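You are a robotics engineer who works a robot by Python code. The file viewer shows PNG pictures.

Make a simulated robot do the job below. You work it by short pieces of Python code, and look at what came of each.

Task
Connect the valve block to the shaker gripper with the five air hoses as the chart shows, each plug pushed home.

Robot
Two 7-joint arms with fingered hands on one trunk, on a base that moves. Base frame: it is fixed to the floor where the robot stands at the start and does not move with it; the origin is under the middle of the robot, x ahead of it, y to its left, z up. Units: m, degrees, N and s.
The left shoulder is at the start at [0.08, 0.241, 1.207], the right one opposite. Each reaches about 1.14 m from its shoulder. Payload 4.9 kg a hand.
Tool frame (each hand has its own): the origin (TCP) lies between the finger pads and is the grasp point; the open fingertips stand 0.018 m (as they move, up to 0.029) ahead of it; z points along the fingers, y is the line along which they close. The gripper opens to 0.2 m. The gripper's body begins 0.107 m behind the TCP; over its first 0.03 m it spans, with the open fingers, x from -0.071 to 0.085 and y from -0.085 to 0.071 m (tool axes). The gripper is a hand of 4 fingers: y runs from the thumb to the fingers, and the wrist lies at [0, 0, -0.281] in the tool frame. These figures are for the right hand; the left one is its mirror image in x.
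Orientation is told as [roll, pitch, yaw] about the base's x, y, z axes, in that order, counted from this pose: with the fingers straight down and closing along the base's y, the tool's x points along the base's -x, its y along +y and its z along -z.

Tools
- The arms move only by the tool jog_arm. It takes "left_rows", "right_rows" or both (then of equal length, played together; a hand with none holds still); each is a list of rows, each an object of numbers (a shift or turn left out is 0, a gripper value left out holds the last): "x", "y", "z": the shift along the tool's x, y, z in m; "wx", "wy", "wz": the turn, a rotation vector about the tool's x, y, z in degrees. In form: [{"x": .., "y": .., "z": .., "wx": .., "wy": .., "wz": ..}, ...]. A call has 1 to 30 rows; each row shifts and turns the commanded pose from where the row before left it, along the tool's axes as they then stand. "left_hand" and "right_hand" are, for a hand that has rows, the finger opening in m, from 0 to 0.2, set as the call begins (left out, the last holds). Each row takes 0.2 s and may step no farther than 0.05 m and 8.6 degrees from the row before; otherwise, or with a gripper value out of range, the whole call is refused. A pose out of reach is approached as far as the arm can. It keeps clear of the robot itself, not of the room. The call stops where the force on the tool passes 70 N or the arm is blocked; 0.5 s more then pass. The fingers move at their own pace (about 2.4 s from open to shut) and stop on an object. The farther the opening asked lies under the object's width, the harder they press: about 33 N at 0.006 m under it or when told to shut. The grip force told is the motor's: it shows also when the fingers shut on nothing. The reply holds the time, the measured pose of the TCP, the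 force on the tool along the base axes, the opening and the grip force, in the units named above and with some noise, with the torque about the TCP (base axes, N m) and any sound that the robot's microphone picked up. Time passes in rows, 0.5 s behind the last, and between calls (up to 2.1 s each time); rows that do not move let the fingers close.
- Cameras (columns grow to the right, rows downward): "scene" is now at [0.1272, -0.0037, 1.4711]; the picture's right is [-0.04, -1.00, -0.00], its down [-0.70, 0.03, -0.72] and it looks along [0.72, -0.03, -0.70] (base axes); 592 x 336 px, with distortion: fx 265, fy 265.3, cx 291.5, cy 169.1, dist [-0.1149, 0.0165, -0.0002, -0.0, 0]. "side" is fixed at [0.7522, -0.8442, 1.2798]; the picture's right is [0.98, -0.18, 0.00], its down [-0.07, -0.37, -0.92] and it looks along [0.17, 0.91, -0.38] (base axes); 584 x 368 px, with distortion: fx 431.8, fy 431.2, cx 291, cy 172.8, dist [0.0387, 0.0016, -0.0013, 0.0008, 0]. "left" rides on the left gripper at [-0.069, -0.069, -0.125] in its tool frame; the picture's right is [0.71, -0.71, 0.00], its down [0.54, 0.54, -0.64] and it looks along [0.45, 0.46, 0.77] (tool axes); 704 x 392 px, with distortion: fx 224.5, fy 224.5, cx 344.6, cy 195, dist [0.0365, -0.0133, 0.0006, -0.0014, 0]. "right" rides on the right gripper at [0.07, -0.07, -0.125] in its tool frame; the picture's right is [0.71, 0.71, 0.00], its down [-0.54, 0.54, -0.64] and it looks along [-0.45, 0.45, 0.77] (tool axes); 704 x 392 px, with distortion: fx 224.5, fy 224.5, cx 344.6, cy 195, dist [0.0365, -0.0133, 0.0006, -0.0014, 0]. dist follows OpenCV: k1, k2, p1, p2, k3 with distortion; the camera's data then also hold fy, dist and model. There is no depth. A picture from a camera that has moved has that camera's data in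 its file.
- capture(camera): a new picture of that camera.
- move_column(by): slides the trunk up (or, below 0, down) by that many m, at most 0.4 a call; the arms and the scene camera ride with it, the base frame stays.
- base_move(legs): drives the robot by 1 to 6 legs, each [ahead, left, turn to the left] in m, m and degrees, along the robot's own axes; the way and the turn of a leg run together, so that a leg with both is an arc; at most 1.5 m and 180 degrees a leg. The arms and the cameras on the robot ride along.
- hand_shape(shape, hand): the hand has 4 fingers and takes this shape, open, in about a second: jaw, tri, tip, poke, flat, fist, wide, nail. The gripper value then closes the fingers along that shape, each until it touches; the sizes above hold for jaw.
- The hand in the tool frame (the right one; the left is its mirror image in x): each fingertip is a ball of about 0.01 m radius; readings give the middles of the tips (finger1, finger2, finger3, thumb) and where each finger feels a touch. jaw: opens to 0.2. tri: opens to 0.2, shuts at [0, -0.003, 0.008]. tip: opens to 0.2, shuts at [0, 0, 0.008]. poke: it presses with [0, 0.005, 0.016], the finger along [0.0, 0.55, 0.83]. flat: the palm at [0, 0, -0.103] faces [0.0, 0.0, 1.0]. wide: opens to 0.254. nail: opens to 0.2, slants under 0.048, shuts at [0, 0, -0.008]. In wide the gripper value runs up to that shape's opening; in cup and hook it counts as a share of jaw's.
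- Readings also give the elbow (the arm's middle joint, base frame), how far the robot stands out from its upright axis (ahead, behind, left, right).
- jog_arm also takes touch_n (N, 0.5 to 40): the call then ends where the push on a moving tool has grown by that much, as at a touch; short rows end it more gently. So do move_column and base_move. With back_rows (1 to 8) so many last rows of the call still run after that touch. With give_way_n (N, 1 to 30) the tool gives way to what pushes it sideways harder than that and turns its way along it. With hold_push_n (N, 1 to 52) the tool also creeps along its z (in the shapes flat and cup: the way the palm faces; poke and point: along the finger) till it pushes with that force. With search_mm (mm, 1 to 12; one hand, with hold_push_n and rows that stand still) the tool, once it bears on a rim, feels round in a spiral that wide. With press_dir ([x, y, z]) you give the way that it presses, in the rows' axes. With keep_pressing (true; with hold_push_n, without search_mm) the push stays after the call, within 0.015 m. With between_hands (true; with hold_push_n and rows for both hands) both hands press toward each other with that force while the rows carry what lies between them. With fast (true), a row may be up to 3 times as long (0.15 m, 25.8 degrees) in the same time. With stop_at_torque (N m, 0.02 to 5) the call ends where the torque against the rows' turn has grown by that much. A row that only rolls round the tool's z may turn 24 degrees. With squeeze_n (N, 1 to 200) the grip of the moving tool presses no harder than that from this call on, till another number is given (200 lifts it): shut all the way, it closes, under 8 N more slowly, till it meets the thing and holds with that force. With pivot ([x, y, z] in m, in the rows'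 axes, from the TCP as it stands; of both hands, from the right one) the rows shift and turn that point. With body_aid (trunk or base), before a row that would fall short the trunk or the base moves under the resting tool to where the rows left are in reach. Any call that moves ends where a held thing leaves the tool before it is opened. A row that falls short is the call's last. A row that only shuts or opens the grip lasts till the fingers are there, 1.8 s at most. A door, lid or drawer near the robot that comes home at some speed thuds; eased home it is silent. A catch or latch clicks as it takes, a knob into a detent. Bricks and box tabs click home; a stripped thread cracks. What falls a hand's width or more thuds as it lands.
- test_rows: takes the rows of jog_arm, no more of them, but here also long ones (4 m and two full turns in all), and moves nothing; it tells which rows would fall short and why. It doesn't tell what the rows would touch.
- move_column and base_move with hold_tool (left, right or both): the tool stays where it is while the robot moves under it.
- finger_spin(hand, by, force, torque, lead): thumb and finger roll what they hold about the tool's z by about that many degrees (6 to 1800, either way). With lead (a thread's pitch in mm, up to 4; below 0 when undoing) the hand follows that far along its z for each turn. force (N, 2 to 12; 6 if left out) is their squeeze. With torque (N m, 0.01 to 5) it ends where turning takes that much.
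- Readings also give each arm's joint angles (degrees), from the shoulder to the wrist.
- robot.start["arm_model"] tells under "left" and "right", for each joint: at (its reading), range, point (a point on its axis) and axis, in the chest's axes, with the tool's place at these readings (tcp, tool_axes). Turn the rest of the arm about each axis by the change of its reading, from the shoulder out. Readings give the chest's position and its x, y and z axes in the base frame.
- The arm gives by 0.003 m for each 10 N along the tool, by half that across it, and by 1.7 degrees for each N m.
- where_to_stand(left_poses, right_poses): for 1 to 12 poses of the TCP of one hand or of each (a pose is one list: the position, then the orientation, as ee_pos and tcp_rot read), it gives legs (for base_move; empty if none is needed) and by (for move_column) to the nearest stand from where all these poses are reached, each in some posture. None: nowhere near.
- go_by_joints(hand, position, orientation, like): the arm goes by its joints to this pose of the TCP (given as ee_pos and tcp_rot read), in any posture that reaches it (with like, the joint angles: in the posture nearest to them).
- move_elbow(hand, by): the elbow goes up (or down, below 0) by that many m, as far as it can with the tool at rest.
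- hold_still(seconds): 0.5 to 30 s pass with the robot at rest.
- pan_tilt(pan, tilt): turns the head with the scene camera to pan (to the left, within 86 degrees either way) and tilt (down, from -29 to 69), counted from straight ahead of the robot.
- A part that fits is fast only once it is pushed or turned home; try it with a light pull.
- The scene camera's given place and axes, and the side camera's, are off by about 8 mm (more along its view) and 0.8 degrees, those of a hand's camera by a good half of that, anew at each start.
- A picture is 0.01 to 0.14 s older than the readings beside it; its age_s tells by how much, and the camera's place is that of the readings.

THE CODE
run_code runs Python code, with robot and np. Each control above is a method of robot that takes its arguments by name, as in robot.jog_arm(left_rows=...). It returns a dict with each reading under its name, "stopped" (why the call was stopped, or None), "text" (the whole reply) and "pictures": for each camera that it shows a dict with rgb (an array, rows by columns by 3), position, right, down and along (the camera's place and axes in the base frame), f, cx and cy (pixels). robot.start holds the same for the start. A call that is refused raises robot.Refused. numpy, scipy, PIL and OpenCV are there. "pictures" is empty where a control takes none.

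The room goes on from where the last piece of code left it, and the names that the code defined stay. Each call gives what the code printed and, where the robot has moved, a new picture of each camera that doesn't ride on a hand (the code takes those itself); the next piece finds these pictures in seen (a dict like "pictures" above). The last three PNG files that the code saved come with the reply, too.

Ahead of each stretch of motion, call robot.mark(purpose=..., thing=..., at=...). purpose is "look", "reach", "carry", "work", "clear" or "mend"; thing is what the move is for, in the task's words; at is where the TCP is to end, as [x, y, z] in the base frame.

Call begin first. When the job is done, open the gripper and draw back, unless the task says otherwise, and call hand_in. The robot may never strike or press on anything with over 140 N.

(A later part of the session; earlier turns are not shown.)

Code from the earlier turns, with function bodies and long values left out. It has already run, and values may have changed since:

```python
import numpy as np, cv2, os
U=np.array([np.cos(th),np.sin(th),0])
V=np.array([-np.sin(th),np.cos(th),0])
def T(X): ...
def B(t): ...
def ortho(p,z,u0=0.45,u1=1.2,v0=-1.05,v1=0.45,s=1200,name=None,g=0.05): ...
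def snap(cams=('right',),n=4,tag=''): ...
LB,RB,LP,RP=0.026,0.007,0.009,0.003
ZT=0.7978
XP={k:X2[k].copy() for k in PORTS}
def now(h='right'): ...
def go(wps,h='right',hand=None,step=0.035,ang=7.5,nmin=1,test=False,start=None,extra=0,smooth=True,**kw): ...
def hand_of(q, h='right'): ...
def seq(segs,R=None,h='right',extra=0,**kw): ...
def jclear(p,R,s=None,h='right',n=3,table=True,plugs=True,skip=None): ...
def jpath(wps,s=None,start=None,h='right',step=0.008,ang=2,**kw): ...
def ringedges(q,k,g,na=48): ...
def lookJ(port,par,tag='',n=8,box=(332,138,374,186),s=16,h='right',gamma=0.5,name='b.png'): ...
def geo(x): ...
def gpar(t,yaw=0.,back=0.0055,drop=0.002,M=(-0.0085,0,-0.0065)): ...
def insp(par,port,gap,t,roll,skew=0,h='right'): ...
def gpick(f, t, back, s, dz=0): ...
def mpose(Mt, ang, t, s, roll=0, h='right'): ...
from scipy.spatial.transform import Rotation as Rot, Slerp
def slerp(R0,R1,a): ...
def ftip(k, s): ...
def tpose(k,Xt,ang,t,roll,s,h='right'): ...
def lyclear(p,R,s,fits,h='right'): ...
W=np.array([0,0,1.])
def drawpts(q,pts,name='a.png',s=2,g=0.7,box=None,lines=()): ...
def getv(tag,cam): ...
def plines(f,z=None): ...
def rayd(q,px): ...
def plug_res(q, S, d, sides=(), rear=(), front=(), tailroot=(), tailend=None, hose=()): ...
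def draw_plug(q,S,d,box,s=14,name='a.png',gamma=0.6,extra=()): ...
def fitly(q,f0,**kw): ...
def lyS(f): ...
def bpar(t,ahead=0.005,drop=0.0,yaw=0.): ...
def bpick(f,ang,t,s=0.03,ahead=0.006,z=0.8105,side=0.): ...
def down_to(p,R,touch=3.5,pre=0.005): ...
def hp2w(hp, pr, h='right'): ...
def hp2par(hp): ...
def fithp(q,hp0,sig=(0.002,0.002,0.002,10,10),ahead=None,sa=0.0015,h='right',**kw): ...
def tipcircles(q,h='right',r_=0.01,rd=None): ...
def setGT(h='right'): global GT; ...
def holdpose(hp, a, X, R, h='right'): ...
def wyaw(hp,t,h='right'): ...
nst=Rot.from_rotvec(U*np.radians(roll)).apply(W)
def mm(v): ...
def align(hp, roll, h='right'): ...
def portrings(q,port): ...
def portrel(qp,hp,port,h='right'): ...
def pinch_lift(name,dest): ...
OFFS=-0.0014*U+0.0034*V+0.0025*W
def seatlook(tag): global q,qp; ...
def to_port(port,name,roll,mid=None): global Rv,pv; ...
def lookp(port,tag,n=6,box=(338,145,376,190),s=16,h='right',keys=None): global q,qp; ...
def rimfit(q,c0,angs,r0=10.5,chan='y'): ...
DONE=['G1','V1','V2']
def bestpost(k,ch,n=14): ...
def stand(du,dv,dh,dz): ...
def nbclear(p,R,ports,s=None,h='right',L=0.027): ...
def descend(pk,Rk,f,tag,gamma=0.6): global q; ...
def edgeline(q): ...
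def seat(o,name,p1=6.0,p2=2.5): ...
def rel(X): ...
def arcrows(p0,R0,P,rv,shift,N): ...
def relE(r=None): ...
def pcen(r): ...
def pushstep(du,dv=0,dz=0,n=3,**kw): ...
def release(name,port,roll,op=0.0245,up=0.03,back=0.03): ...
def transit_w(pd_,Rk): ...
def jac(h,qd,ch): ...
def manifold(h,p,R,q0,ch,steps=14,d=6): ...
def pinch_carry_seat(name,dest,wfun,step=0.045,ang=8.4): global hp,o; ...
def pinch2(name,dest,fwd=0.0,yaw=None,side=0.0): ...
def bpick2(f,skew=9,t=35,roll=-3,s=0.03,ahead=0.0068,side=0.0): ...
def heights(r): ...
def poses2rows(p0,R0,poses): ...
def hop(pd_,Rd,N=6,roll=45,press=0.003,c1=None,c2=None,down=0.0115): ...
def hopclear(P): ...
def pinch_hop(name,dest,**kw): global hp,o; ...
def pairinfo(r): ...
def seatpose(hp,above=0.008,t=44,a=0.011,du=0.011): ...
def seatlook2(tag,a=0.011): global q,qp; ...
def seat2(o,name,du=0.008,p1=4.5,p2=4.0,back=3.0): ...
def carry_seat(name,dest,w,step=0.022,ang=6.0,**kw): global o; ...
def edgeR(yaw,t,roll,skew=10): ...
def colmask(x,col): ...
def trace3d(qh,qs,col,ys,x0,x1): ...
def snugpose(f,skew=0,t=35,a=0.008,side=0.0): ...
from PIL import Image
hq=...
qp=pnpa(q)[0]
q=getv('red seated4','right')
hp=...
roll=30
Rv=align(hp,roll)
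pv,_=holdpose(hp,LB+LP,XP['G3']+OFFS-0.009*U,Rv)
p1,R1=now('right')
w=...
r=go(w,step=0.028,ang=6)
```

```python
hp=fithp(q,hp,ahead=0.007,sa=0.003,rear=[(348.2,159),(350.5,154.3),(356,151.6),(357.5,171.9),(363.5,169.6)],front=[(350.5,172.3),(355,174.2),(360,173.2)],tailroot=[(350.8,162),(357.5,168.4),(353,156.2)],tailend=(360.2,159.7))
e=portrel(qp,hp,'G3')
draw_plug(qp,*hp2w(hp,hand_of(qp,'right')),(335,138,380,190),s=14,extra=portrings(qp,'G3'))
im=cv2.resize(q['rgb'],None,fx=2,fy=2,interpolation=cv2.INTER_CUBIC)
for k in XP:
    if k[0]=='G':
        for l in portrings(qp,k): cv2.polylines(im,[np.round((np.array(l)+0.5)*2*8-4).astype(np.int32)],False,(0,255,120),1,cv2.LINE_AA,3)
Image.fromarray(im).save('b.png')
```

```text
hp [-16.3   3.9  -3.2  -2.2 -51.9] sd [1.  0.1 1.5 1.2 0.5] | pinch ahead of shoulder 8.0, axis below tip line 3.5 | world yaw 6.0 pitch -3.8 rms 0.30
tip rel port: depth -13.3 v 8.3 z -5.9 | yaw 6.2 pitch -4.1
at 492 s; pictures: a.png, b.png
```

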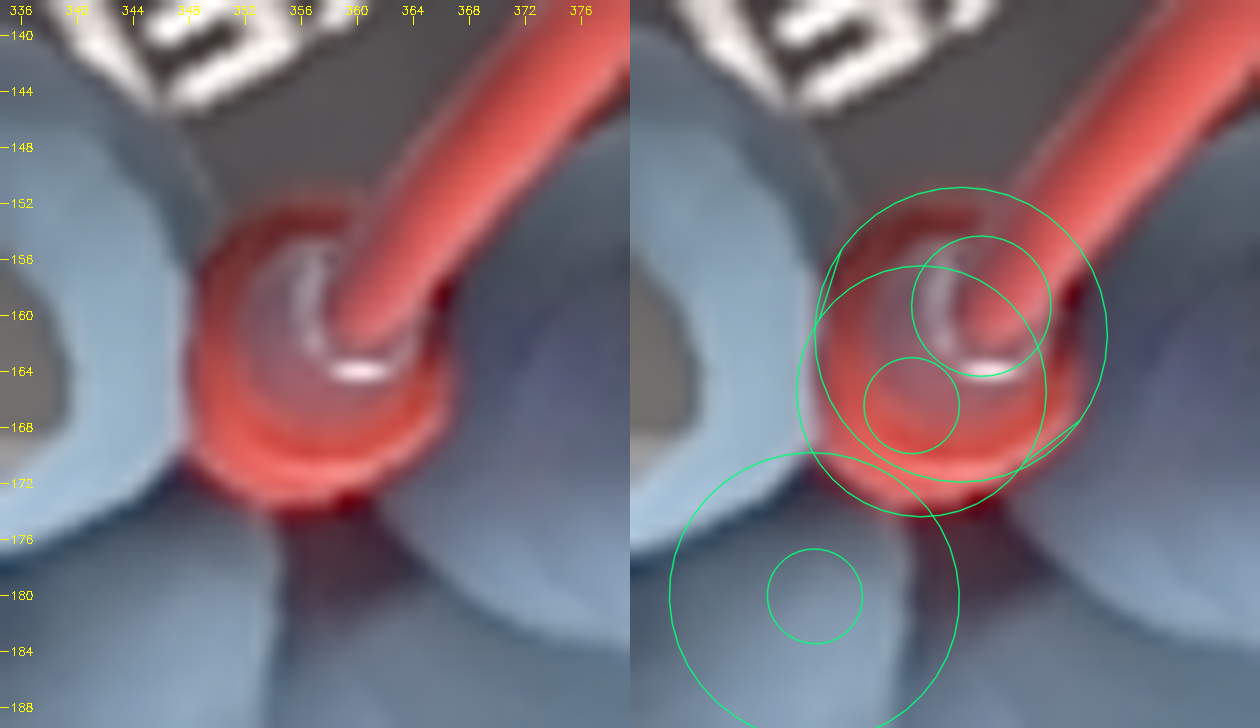

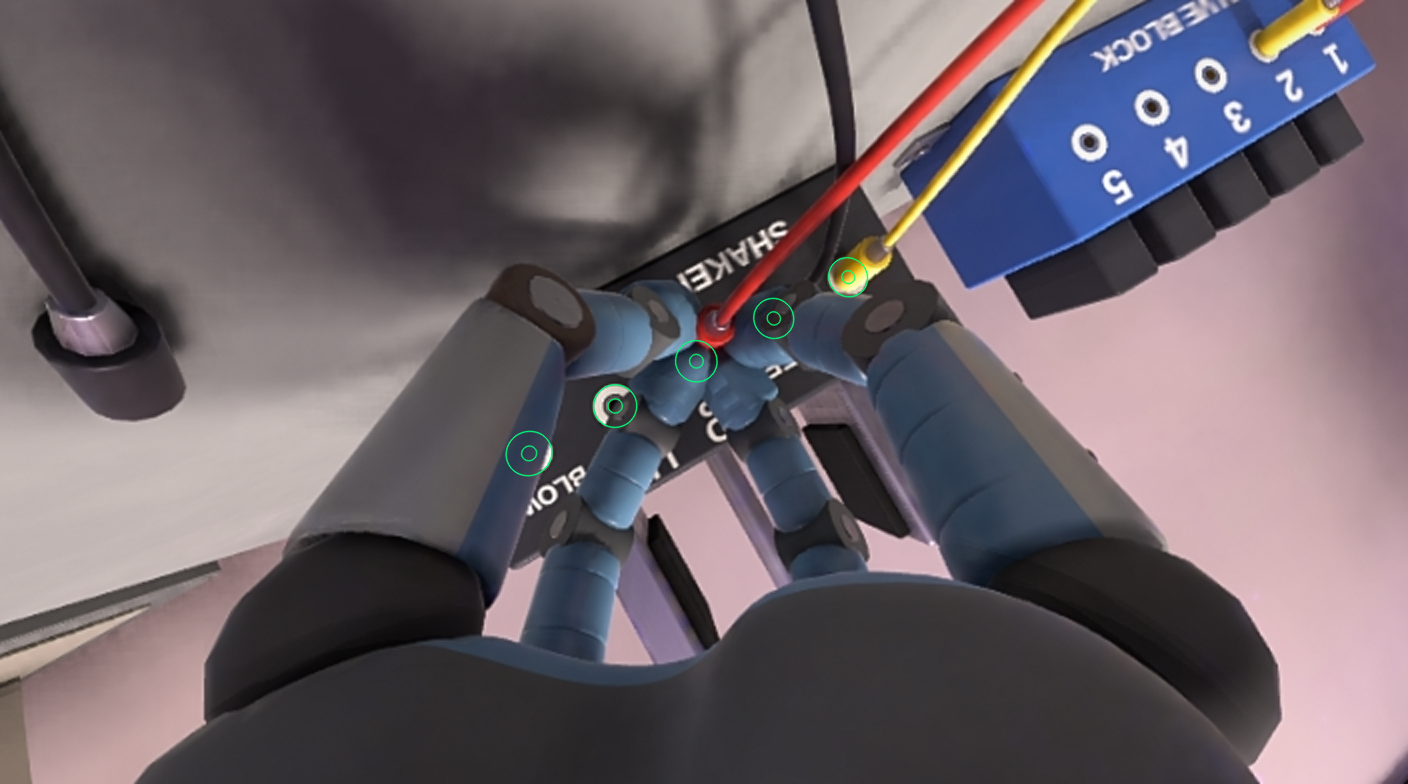

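```python
def corr_to(port,roll,gap,qp,gain=1.0,**kw):
    pm,Rm=hand_of(qp,'right'); p1,R1=now('right')
    Rv=align(hp,roll); Rv=slerp(Rm,Rv,gain)
    pv,_=holdpose(hp,LB+LP,XP[port]-gap*U,Rv)
    Rt=Rv@Rm.T@R1; pt=p1+(pv-pm)
    print('move',np.round(T(pt-p1)*1000,1),np.round(np.degrees(T(Rot.from_matrix(Rt@R1.T).as_rotvec())),1),jclear(pv+OFFS,Rv,None,n=3))
    return pt,Rt
pt,Rt=corr_to('G3',30,0.0045,qp)
r=go([(pt,Rt)],step=0.006,ang=2.5,touch_n=4); pairinfo(r); setGT()
e=lookp('G3','red G3 b',box=(335,138,380,190),s=14,keys=['G4','G5','V5','V4'])
```

```text
move [ 6.7 -5.6  3.9] [ 0.6 -4.1 -6.3] [(13.9, 'plugG2', 'LL2'), (15.3, 'base', 'UL2'), (20.6, 'table', 'LR0')]
t 492.8 stop None | T [ 0.9325 -0.6347  0.8581] rpy [58.3, -7.7, -34.8] F [ 0.4  0.6 -0.1] M [ 0.02 -0.01  0.03] open 0.0148 grip 12.6 q [86.0, 22.9, -95.2, 87.0, 47.9, -29.5, -38.7] elb [ 0.3  -0.76  1.08] {'right_touch': [[0.0117, 0.0034, 0.0066], None, None, [0.0023, -0.0094, 0.0066]], "right joints allow a turn about the tool's z of": [230.0, -310.0]}
 settled [ 0.9327 -0.6347  0.8588] err [ 2.5 -0.1 -1.6] [-0.13  0.05 -0.14]
[[-6.6, 15.9, -6.4], [6.2, 6.0, -3.4], [3.0, -6.3, -3.1], [-10.3, -10.3, -6.8]] [[-5.9, 10.7, -6.6], None, None, [-8.3, -5.0, -6.6]] pair 26.5
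arcs {'G4': 13, 'G5': 17, 'V5': 48, 'V4': 34} shift [-2.2  2.7 -2.8] [-0.06 -0.31  0.1 ] rms mm 0.11 radii 9.15 5.04
tip rel port: depth -4.6 v -0.6 z -0.9 | yaw -0.4 pitch -0.1
at 493 s; pictures: scene, side, a.png
```

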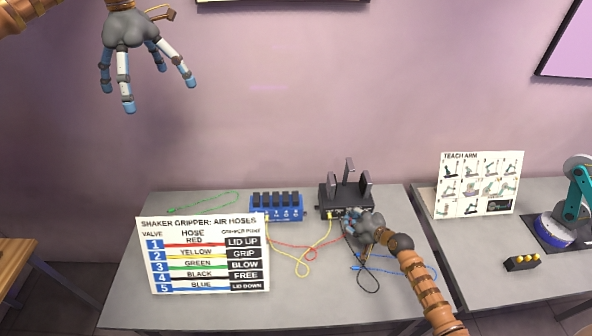

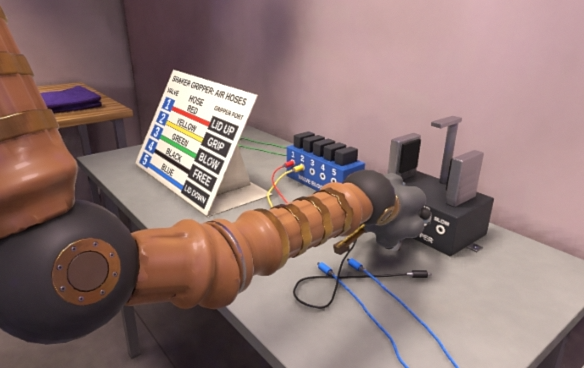

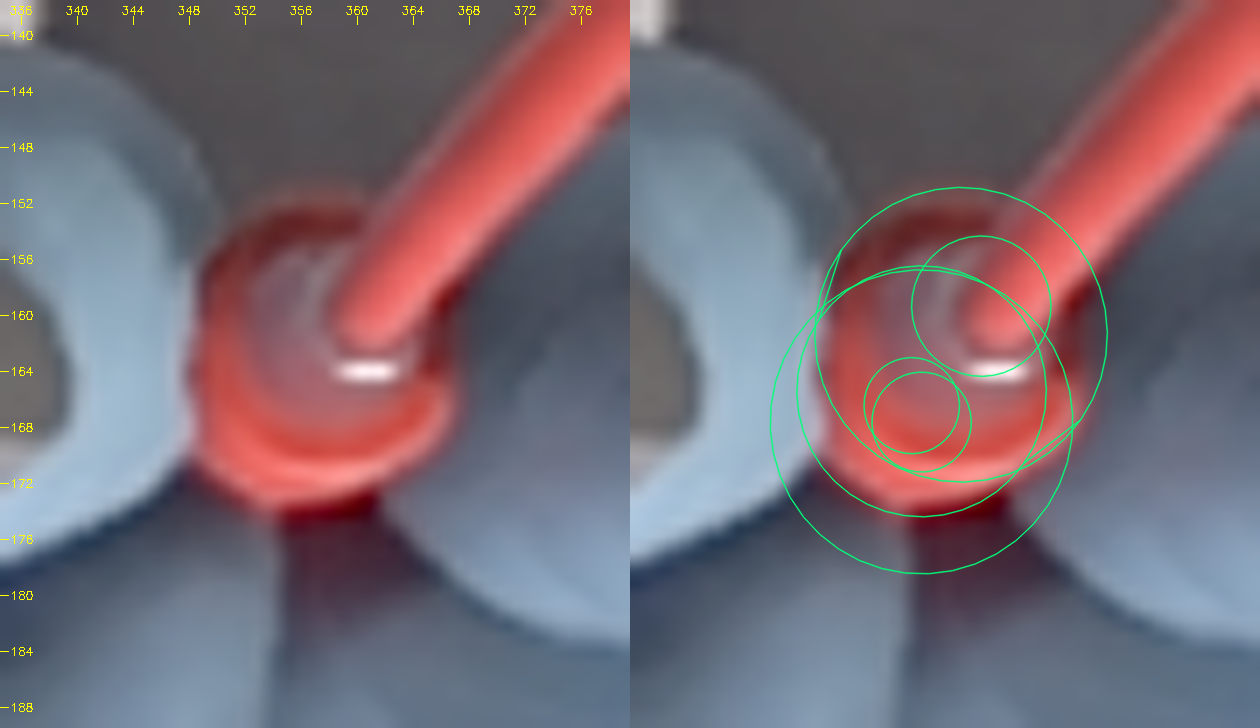

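```python
robot.mark(purpose='work',thing='red hose plug into LID UP',at=(now('right')[0]+0.0135*U).tolist())
r=seq([((3,0.6,0.8),2),((9,0,0),5)],touch_n=3); pairinfo(r)
e=lookp('G3','red G3 c',box=(335,138,380,190),s=14,keys=['G4','G5','V5','V4'])
```

```text
t 494.4 T [ 0.9391 -0.6345  0.8587] [58.3, -7.8, -34.8] F [-1.   0.1 -0.1] M [0.01 0.03 0.01] open 0.0155 grip 15.1 stop stopped in row 6 (right hand): the force on the tool changed by as much as was asked; the commanded pose now lies on the row's line, as far along as the tool got heard None
   touch [[12.3, 1.8, 7.3], None, None, [2.1, -9.7, 6.5]] tips [[15.9, 6.6, 6.4], [-0.1, 8.6, 3.4], [-6.1, -2.3, 3.0], [0.0, -14.6, 6.8]]
[[-6.6, 15.9, -6.4], [6.2, 6.0, -3.4], [2.7, -5.9, -3.0], [-10.3, -10.3, -6.8]] [[-7.4, 10.0, -7.3], None, None, [-8.3, -5.4, -6.5]] pair 26.5
arcs {'G4': 14, 'G5': 9, 'V5': 48, 'V4': 30} shift [-0.7  2.4 -2.1] [-0.05 -0.25  0.22] rms mm 0.10 radii 9.18 5.02
tip rel port: depth 1.0 v 0.5 z -0.3 | yaw -0.4 pitch -0.2
at 494 s; pictures: scene, side, a.png
```

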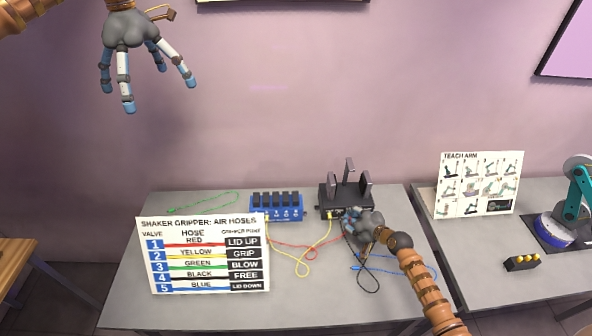

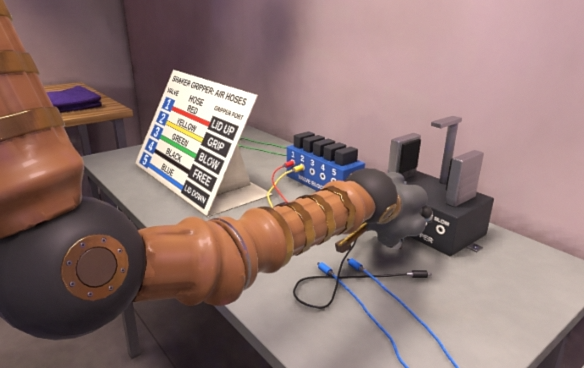

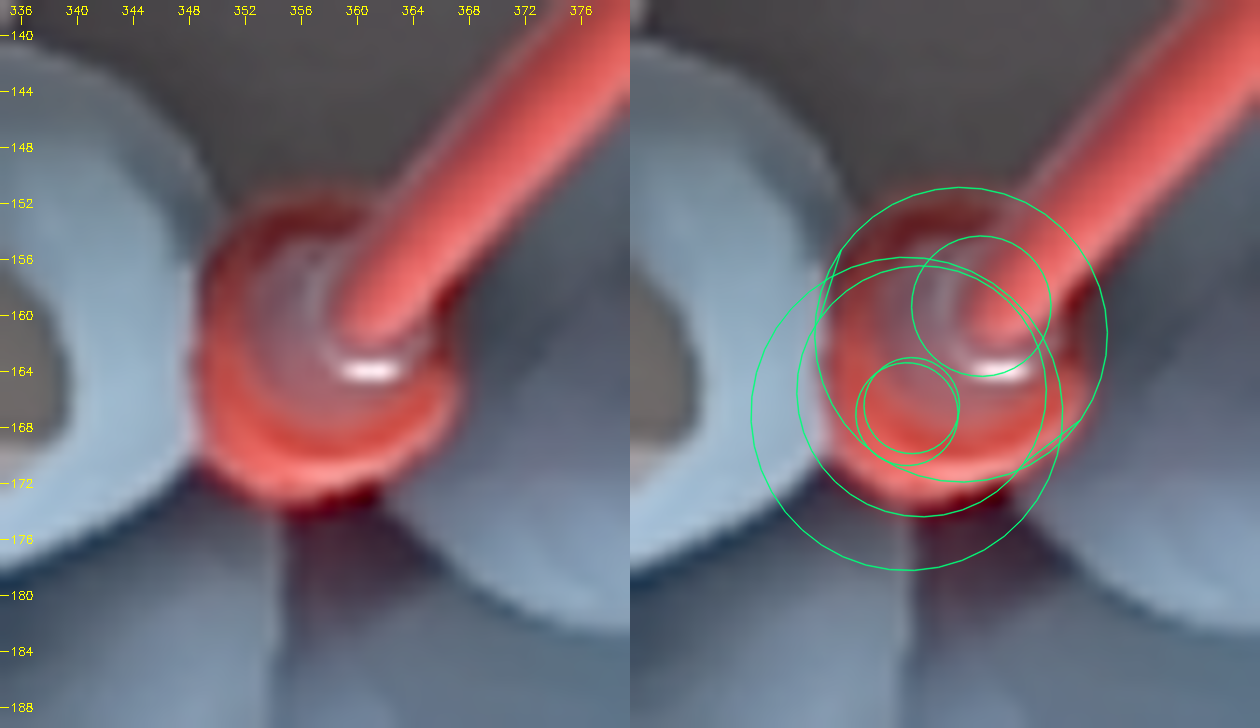

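```python
r=pushstep(5,0,0,squeeze_n=24,touch_n=25)
e=lookp('G3','red G3 d',box=(335,138,380,190),s=14,keys=['G4','G5','V5','V4'])
```

```text
t 495.7 T [ 0.9413 -0.6331  0.8604] [58.4, -7.7, -34.8] F [-4.6  0.9  3.8] M [ 0.03 -0.03  0.08] open 0.0158 grip 23.3 stop None heard None
   touch [[11.2, 3.5, 6.0], None, None, [2.1, -8.5, 5.1]] tips [[14.9, 7.0, 6.2], [-0.6, 9.5, 2.7], [-5.3, -2.5, 1.8], [0.0, -14.6, 6.8]]
    [[-5.6, 15.5, -6.2], [7.1, 6.3, -2.7], [2.0, -5.5, -1.8], [-10.3, -10.3, -6.8]] [[-5.4, 10.4, -6.0], None, None, [-7.5, -4.5, -5.1]]
arcs {'G4': 12, 'V5': 48} shift [ 0.1  2.2 -4.7] [ 0.   -0.02  0.2 ] rms mm 0.07 radii 9.13 5.07
tip rel port: depth 5.5 v 0.8 z 1.7 | yaw -0.1 pitch 0.1
at 496 s; pictures: scene, side, a.png
```

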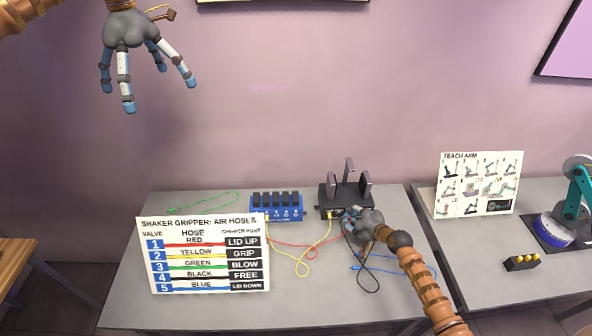

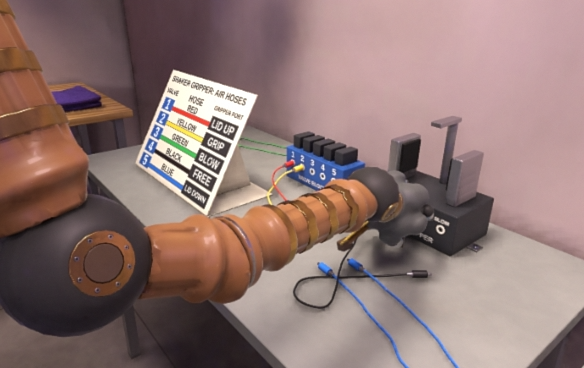

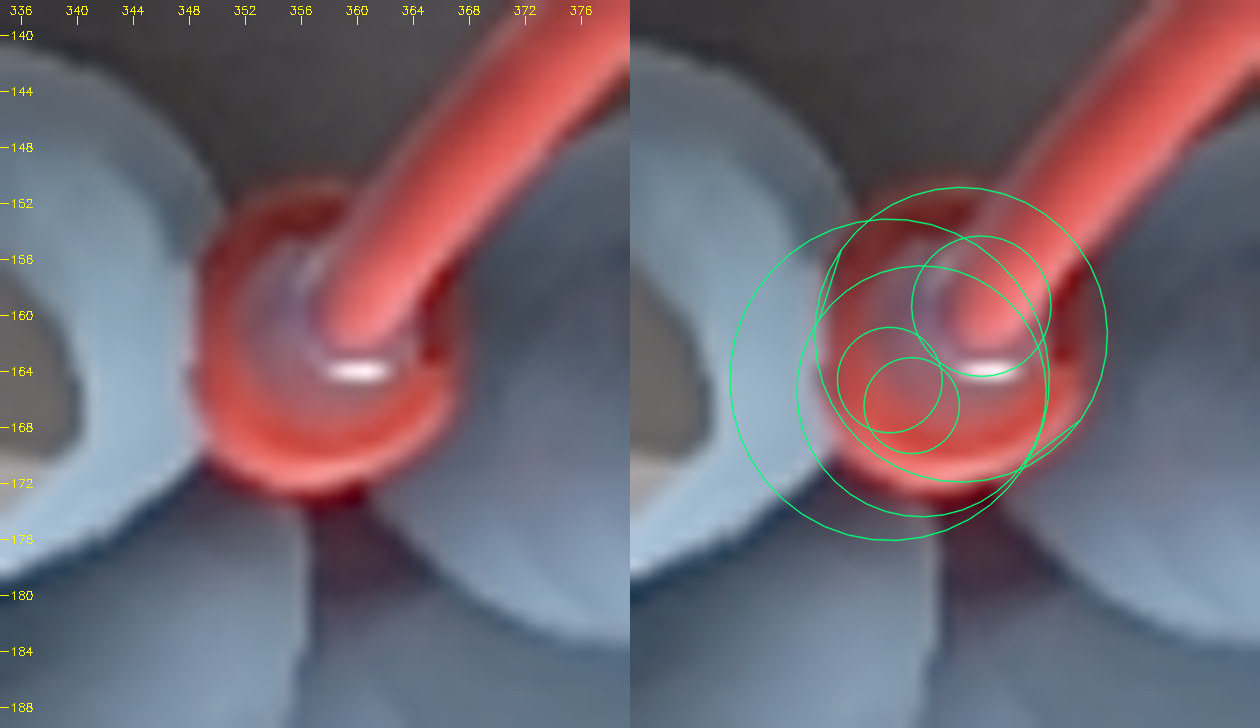

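```python
r=pushstep(5,0,0.5,squeeze_n=24,touch_n=20)
e=lookp('G3','red G3 e',box=(335,138,380,190),s=14,keys=['G4','G5','V5','V4'])
```

```text
t 497.0 T [ 0.945  -0.6344  0.8608] [58.2, -7.5, -34.5] F [-11.9   3.2   6. ] M [0.1  0.02 0.19] open 0.0158 grip 23.9 stop None heard None
   touch [[10.5, 3.2, 5.6], [3.0, 5.3, 7.0], None, [2.0, -9.1, 6.4]] tips [[14.9, 7.0, 6.2], [0.1, 8.0, 2.9], [-5.3, -2.5, 1.8], [0.0, -14.6, 6.8]]
    [[-5.6, 15.5, -6.2], [5.6, 5.7, -2.9], [2.0, -5.5, -1.8], [-10.3, -10.3, -6.8]] [[-5.2, 9.7, -5.6], [1.6, 5.9, -7.0], None, [-7.8, -5.0, -6.4]]
arcs {'G4': 13, 'V5': 48} shift [-0.2  1.2 -3.4] [ 0.01 -0.01  0.27] rms mm 0.07 radii 9.12 5.01
tip rel port: depth 8.4 v 0.2 z 1.8 | yaw 0.2 pitch -0.1
at 497 s; pictures: scene, side, a.png
```

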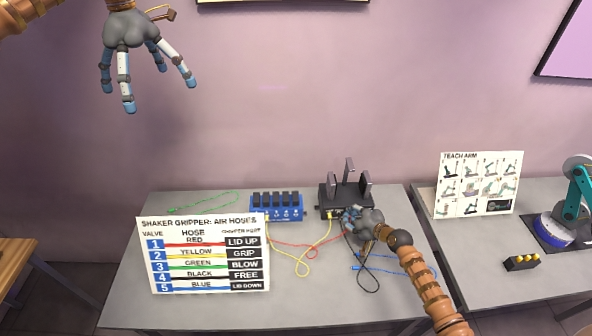

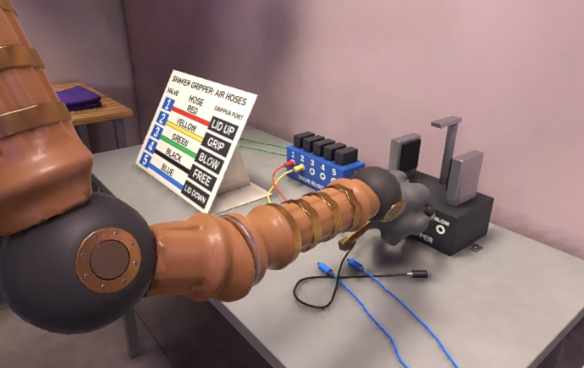

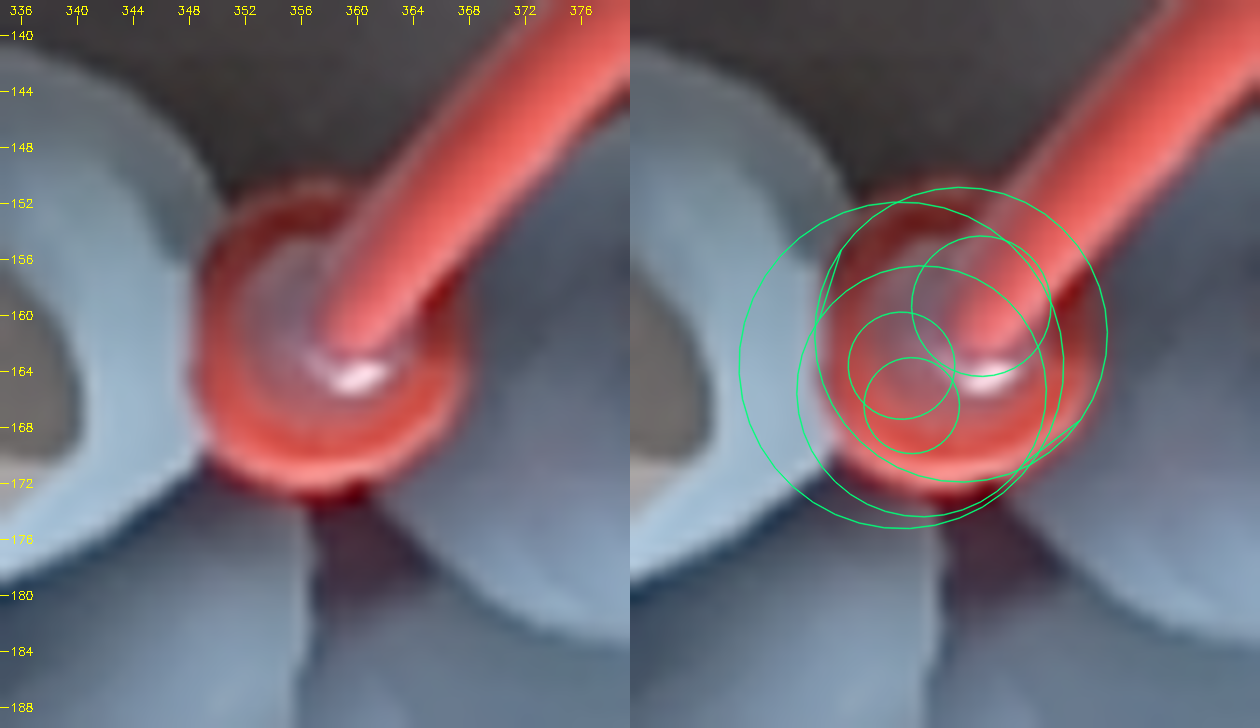

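```python
r=pushstep(2.5,1.2,2.0,squeeze_n=28,touch_n=15)
e=lookp('G3','red G3 f',box=(335,138,380,190),s=14,keys=['G4','G5','V5','V4'])
```

```text
t 498.3 T [ 0.9467 -0.6341  0.8609] [58.2, -7.7, -34.7] F [-11.4  -1.2   3.4] M [0.06 0.01 0.08] open 0.0159 grip 27.9 stop None heard snap
   touch [[11.1, 2.8, 5.2], None, None, [1.7, -9.2, 5.9]] tips [[14.9, 7.0, 6.2], [0.1, 8.0, 2.9], [-4.8, -2.0, 0.9], [-0.4, -13.7, 5.4]]
    [[-5.6, 15.5, -6.2], [5.6, 5.7, -2.9], [2.0, -4.8, -0.9], [-9.4, -10.0, -5.4]] [[-5.9, 9.8, -5.2], None, None, [-7.7, -5.3, -5.9]]
arcs {'G4': 13, 'V5': 44} shift [ 0.5  3.1 -4.2] [ 0.   -0.01  0.3 ] rms mm 0.07 radii 9.16 5.03
tip rel port: depth 11.1 v 0.5 z 2.0 | yaw -0.0 pitch -0.0
at 498 s; pictures: scene, side, a.png
```

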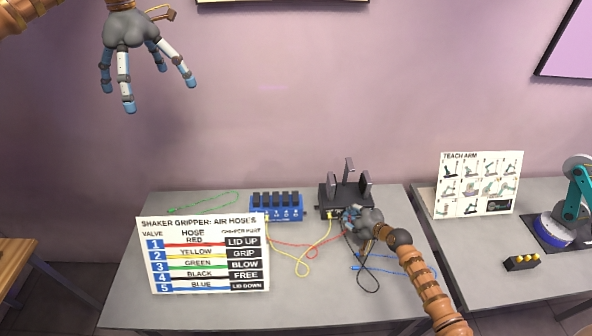

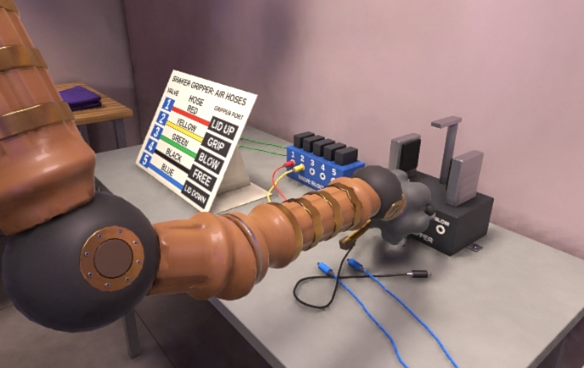

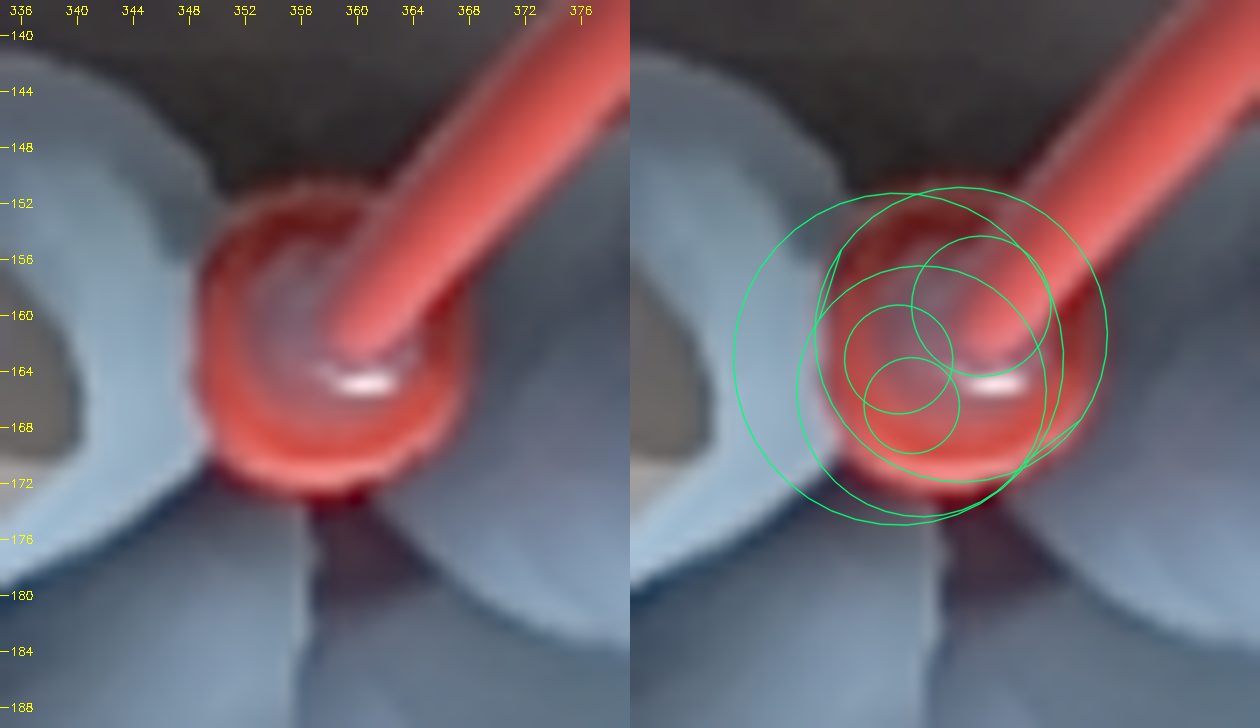

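```python
r=pushstep(-7.5,-0.3,1.0)
Fu=T(np.array(r['right_force']))[0]; print('pull',Fu)
if Fu>2.5:
    DONE.append('G3'); r=release('red','LID UP',30,up=0.04,back=0.04)
    snap(['right','scene','side'],4,'G3 done')
    Image.fromarray(cv2.resize(getv('G3 done','right')['rgb'],None,fx=2,fy=2,interpolation=cv2.INTER_CUBIC)).save('b.png')
```

```text
t 499.6 T [ 0.9445 -0.6335  0.8613] [58.4, -7.8, -34.8] F [ 6.7  2.4 -2. ] M [-0.03 -0.08 -0.02] open 0.0155 grip 28.2 stop None heard None
   touch [[10.1, 3.8, 5.8], None, None, [2.2, -9.1, 5.7]] tips [[14.9, 7.0, 6.2], [0.1, 8.5, 3.7], [-3.5, -1.6, 1.8], [-0.3, -13.9, 7.1]]
    [[-5.6, 15.5, -6.2], [5.9, 6.1, -3.7], [1.3, -3.6, -1.8], [-9.6, -10.0, -7.1]] [[-4.5, 9.8, -5.8], None, None, [-8.0, -4.9, -5.7]]
pull 6.655156600545557
t 502.4 T [ 0.9051 -0.6535  0.8961] [58.3, -7.9, -34.9] F [ 0.2  0.7 -0.3] M [0.03 0.01 0.03] open 0.0242 grip 0.1 stop None heard None
   touch [] tips [[22.2, 0.4, 8.0], [0.0, 20.6, 8.5], [-21.3, 0.6, 7.9], [0.2, -22.3, 7.8]]
at 502 s; pictures: scene, side, b.png
```

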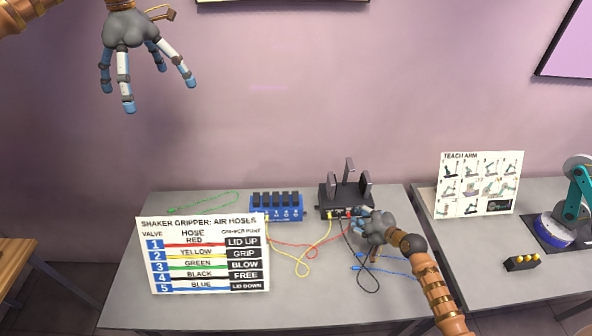

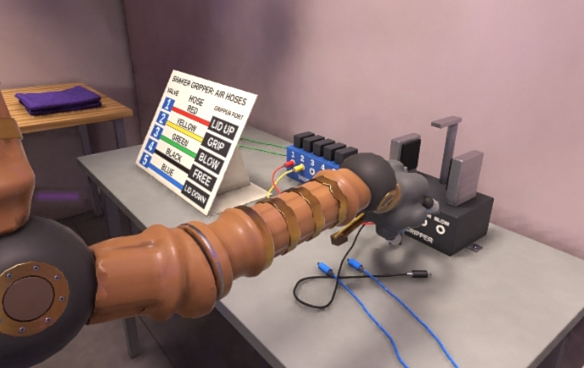

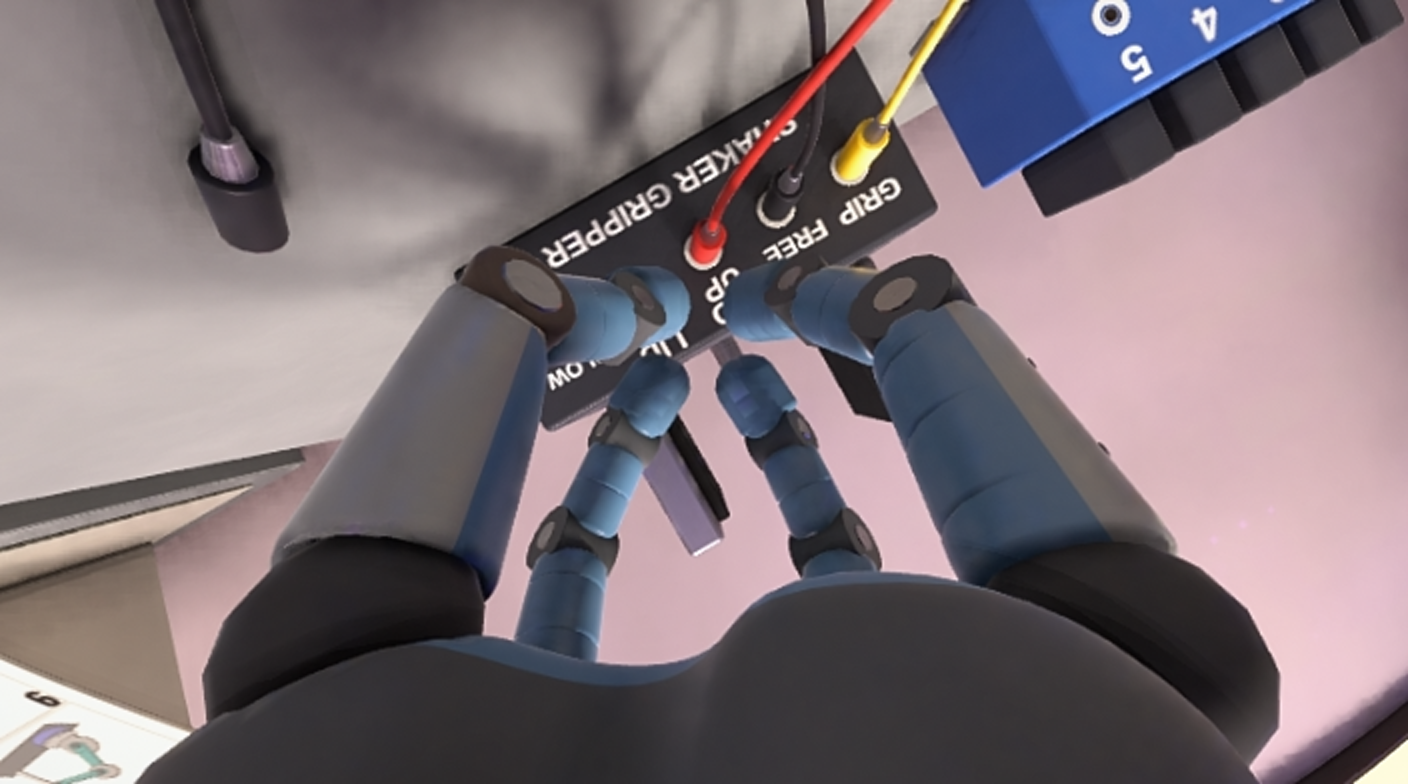

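```python
qd=getv('c0','side'); qs=getv('G3 done','scene')
ortho(qd,ZT+0.004,0.56,1.0,-0.96,-0.45,2.2 if False else 2200,'a') if False else None
```

```text
at 502 s; pictures: none, as the robot has not moved
```

```python
a=ortho(getv('c0','side'),ZT+0.005,0.56,1.0,-0.98,-0.48,2000)
b=ortho(getv('G3 done','side'),ZT+0.005,0.56,1.0,-0.98,-0.48,2000)
Image.fromarray(np.hstack([a,b])).save('a.png')
c=ortho(getv('G3 done','scene'),ZT+0.005,0.53,1.17,-1.0,0.3,1100,'b.png')
```

```text
at 502 s; pictures: a.png, b.png
```

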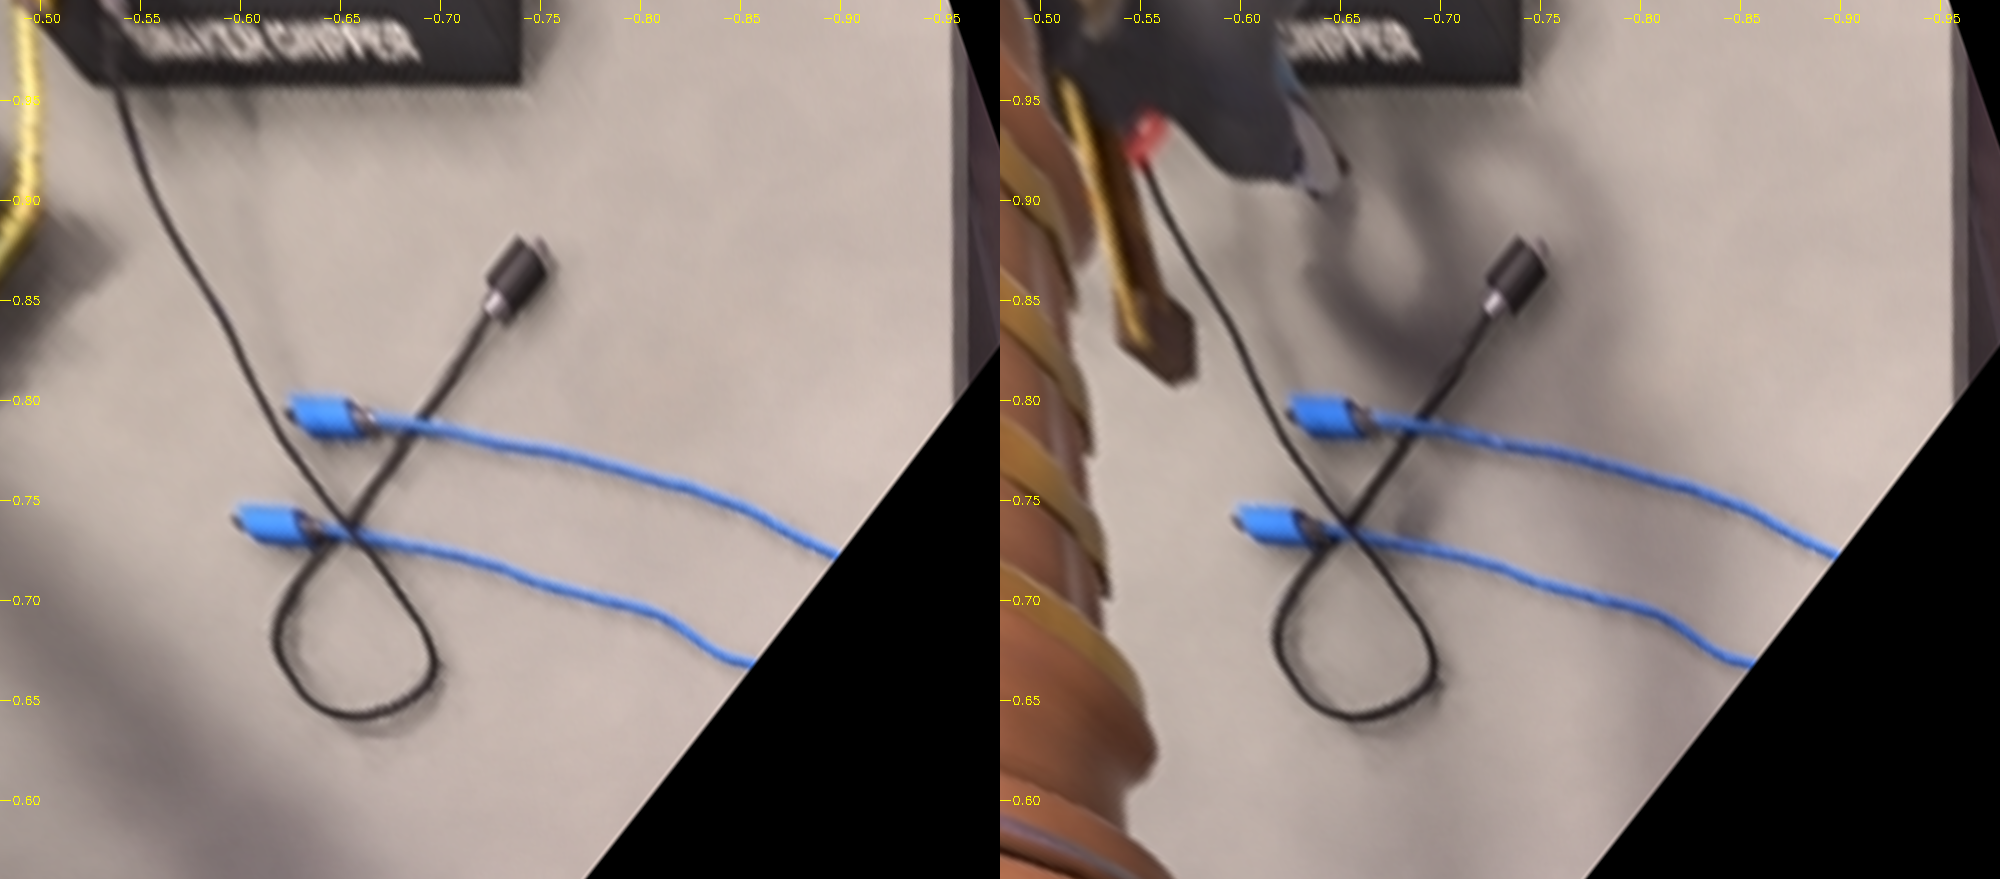

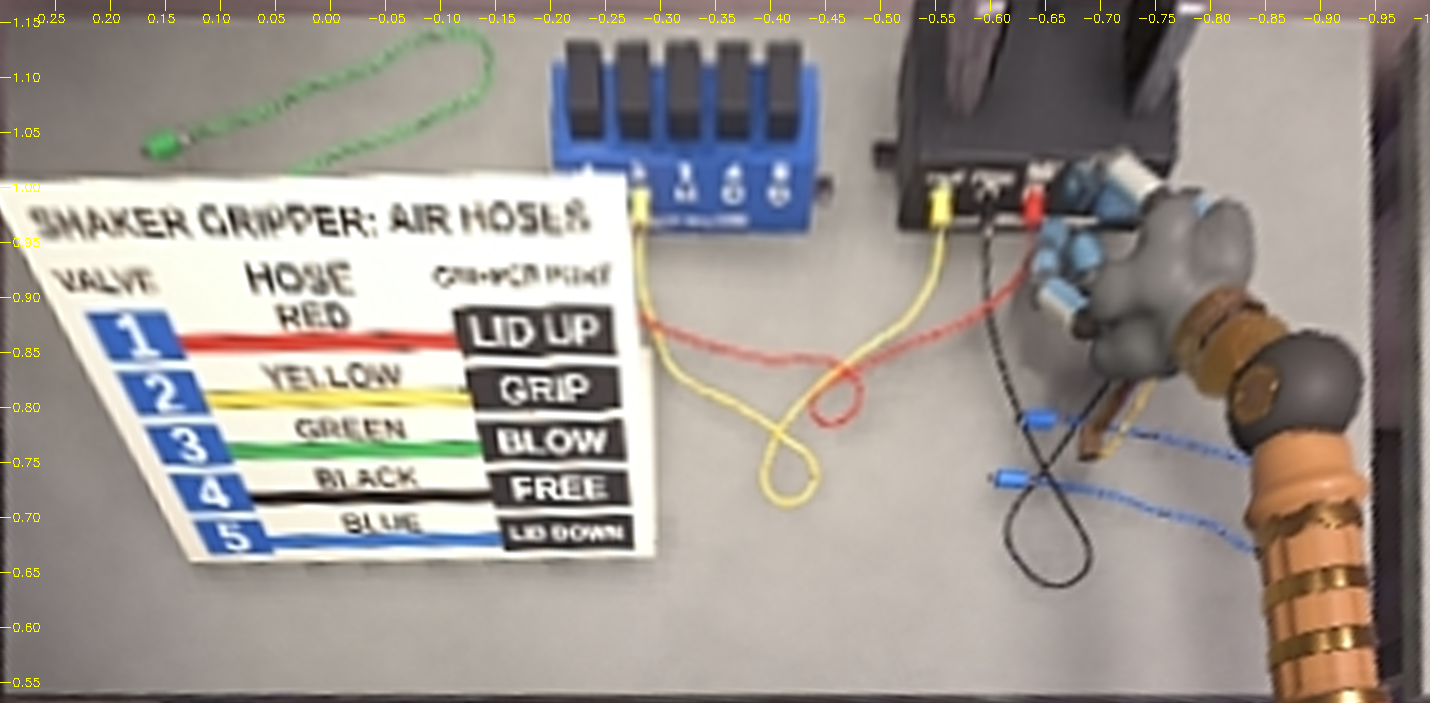

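```python
import linecache
ks=[k for k in linecache.cache if not k.endswith('.py') or 'site' not in k and 'lib' not in k]
print(len(ks),ks[-25:])
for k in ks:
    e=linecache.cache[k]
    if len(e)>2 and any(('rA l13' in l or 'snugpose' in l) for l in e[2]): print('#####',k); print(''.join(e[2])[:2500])
```

```text
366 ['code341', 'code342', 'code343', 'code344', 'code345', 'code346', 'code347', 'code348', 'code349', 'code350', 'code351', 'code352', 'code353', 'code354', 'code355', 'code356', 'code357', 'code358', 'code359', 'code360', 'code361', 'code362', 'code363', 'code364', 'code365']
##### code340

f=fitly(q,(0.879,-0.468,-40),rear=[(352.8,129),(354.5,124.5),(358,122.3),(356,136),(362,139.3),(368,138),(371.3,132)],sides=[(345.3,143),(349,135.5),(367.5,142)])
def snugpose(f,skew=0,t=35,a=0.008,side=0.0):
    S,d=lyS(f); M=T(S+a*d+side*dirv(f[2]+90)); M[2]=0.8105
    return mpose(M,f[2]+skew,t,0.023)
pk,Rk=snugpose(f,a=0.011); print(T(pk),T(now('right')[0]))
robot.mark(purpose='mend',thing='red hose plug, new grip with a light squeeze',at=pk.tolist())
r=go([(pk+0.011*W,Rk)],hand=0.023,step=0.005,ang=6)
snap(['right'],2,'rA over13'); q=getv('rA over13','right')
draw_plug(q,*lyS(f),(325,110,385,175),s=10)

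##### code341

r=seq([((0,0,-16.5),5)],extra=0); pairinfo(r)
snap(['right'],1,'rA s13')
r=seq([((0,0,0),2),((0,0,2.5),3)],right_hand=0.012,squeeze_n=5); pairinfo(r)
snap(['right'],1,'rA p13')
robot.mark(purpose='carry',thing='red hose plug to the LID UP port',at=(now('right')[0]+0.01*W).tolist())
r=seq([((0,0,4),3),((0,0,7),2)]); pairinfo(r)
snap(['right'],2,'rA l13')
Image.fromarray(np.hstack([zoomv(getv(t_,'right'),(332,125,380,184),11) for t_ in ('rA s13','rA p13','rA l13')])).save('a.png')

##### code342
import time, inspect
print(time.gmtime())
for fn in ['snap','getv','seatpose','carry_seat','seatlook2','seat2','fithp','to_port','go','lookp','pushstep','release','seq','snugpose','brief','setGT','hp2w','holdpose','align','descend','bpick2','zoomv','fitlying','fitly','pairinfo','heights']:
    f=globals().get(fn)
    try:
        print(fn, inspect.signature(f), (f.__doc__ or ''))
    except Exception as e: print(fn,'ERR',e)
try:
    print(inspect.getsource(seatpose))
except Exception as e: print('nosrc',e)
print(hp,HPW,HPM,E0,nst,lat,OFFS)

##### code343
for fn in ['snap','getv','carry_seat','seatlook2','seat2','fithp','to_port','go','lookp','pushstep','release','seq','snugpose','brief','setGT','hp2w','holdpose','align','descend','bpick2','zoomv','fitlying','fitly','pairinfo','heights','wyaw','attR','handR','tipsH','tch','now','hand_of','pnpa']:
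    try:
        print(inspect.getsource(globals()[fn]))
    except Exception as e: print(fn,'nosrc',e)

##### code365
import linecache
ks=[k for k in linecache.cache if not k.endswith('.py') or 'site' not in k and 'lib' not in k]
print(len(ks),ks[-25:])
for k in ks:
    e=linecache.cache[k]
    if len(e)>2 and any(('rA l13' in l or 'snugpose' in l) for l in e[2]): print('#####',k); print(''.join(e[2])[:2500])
at 502 s; pictures: none, as the robot has not moved
```

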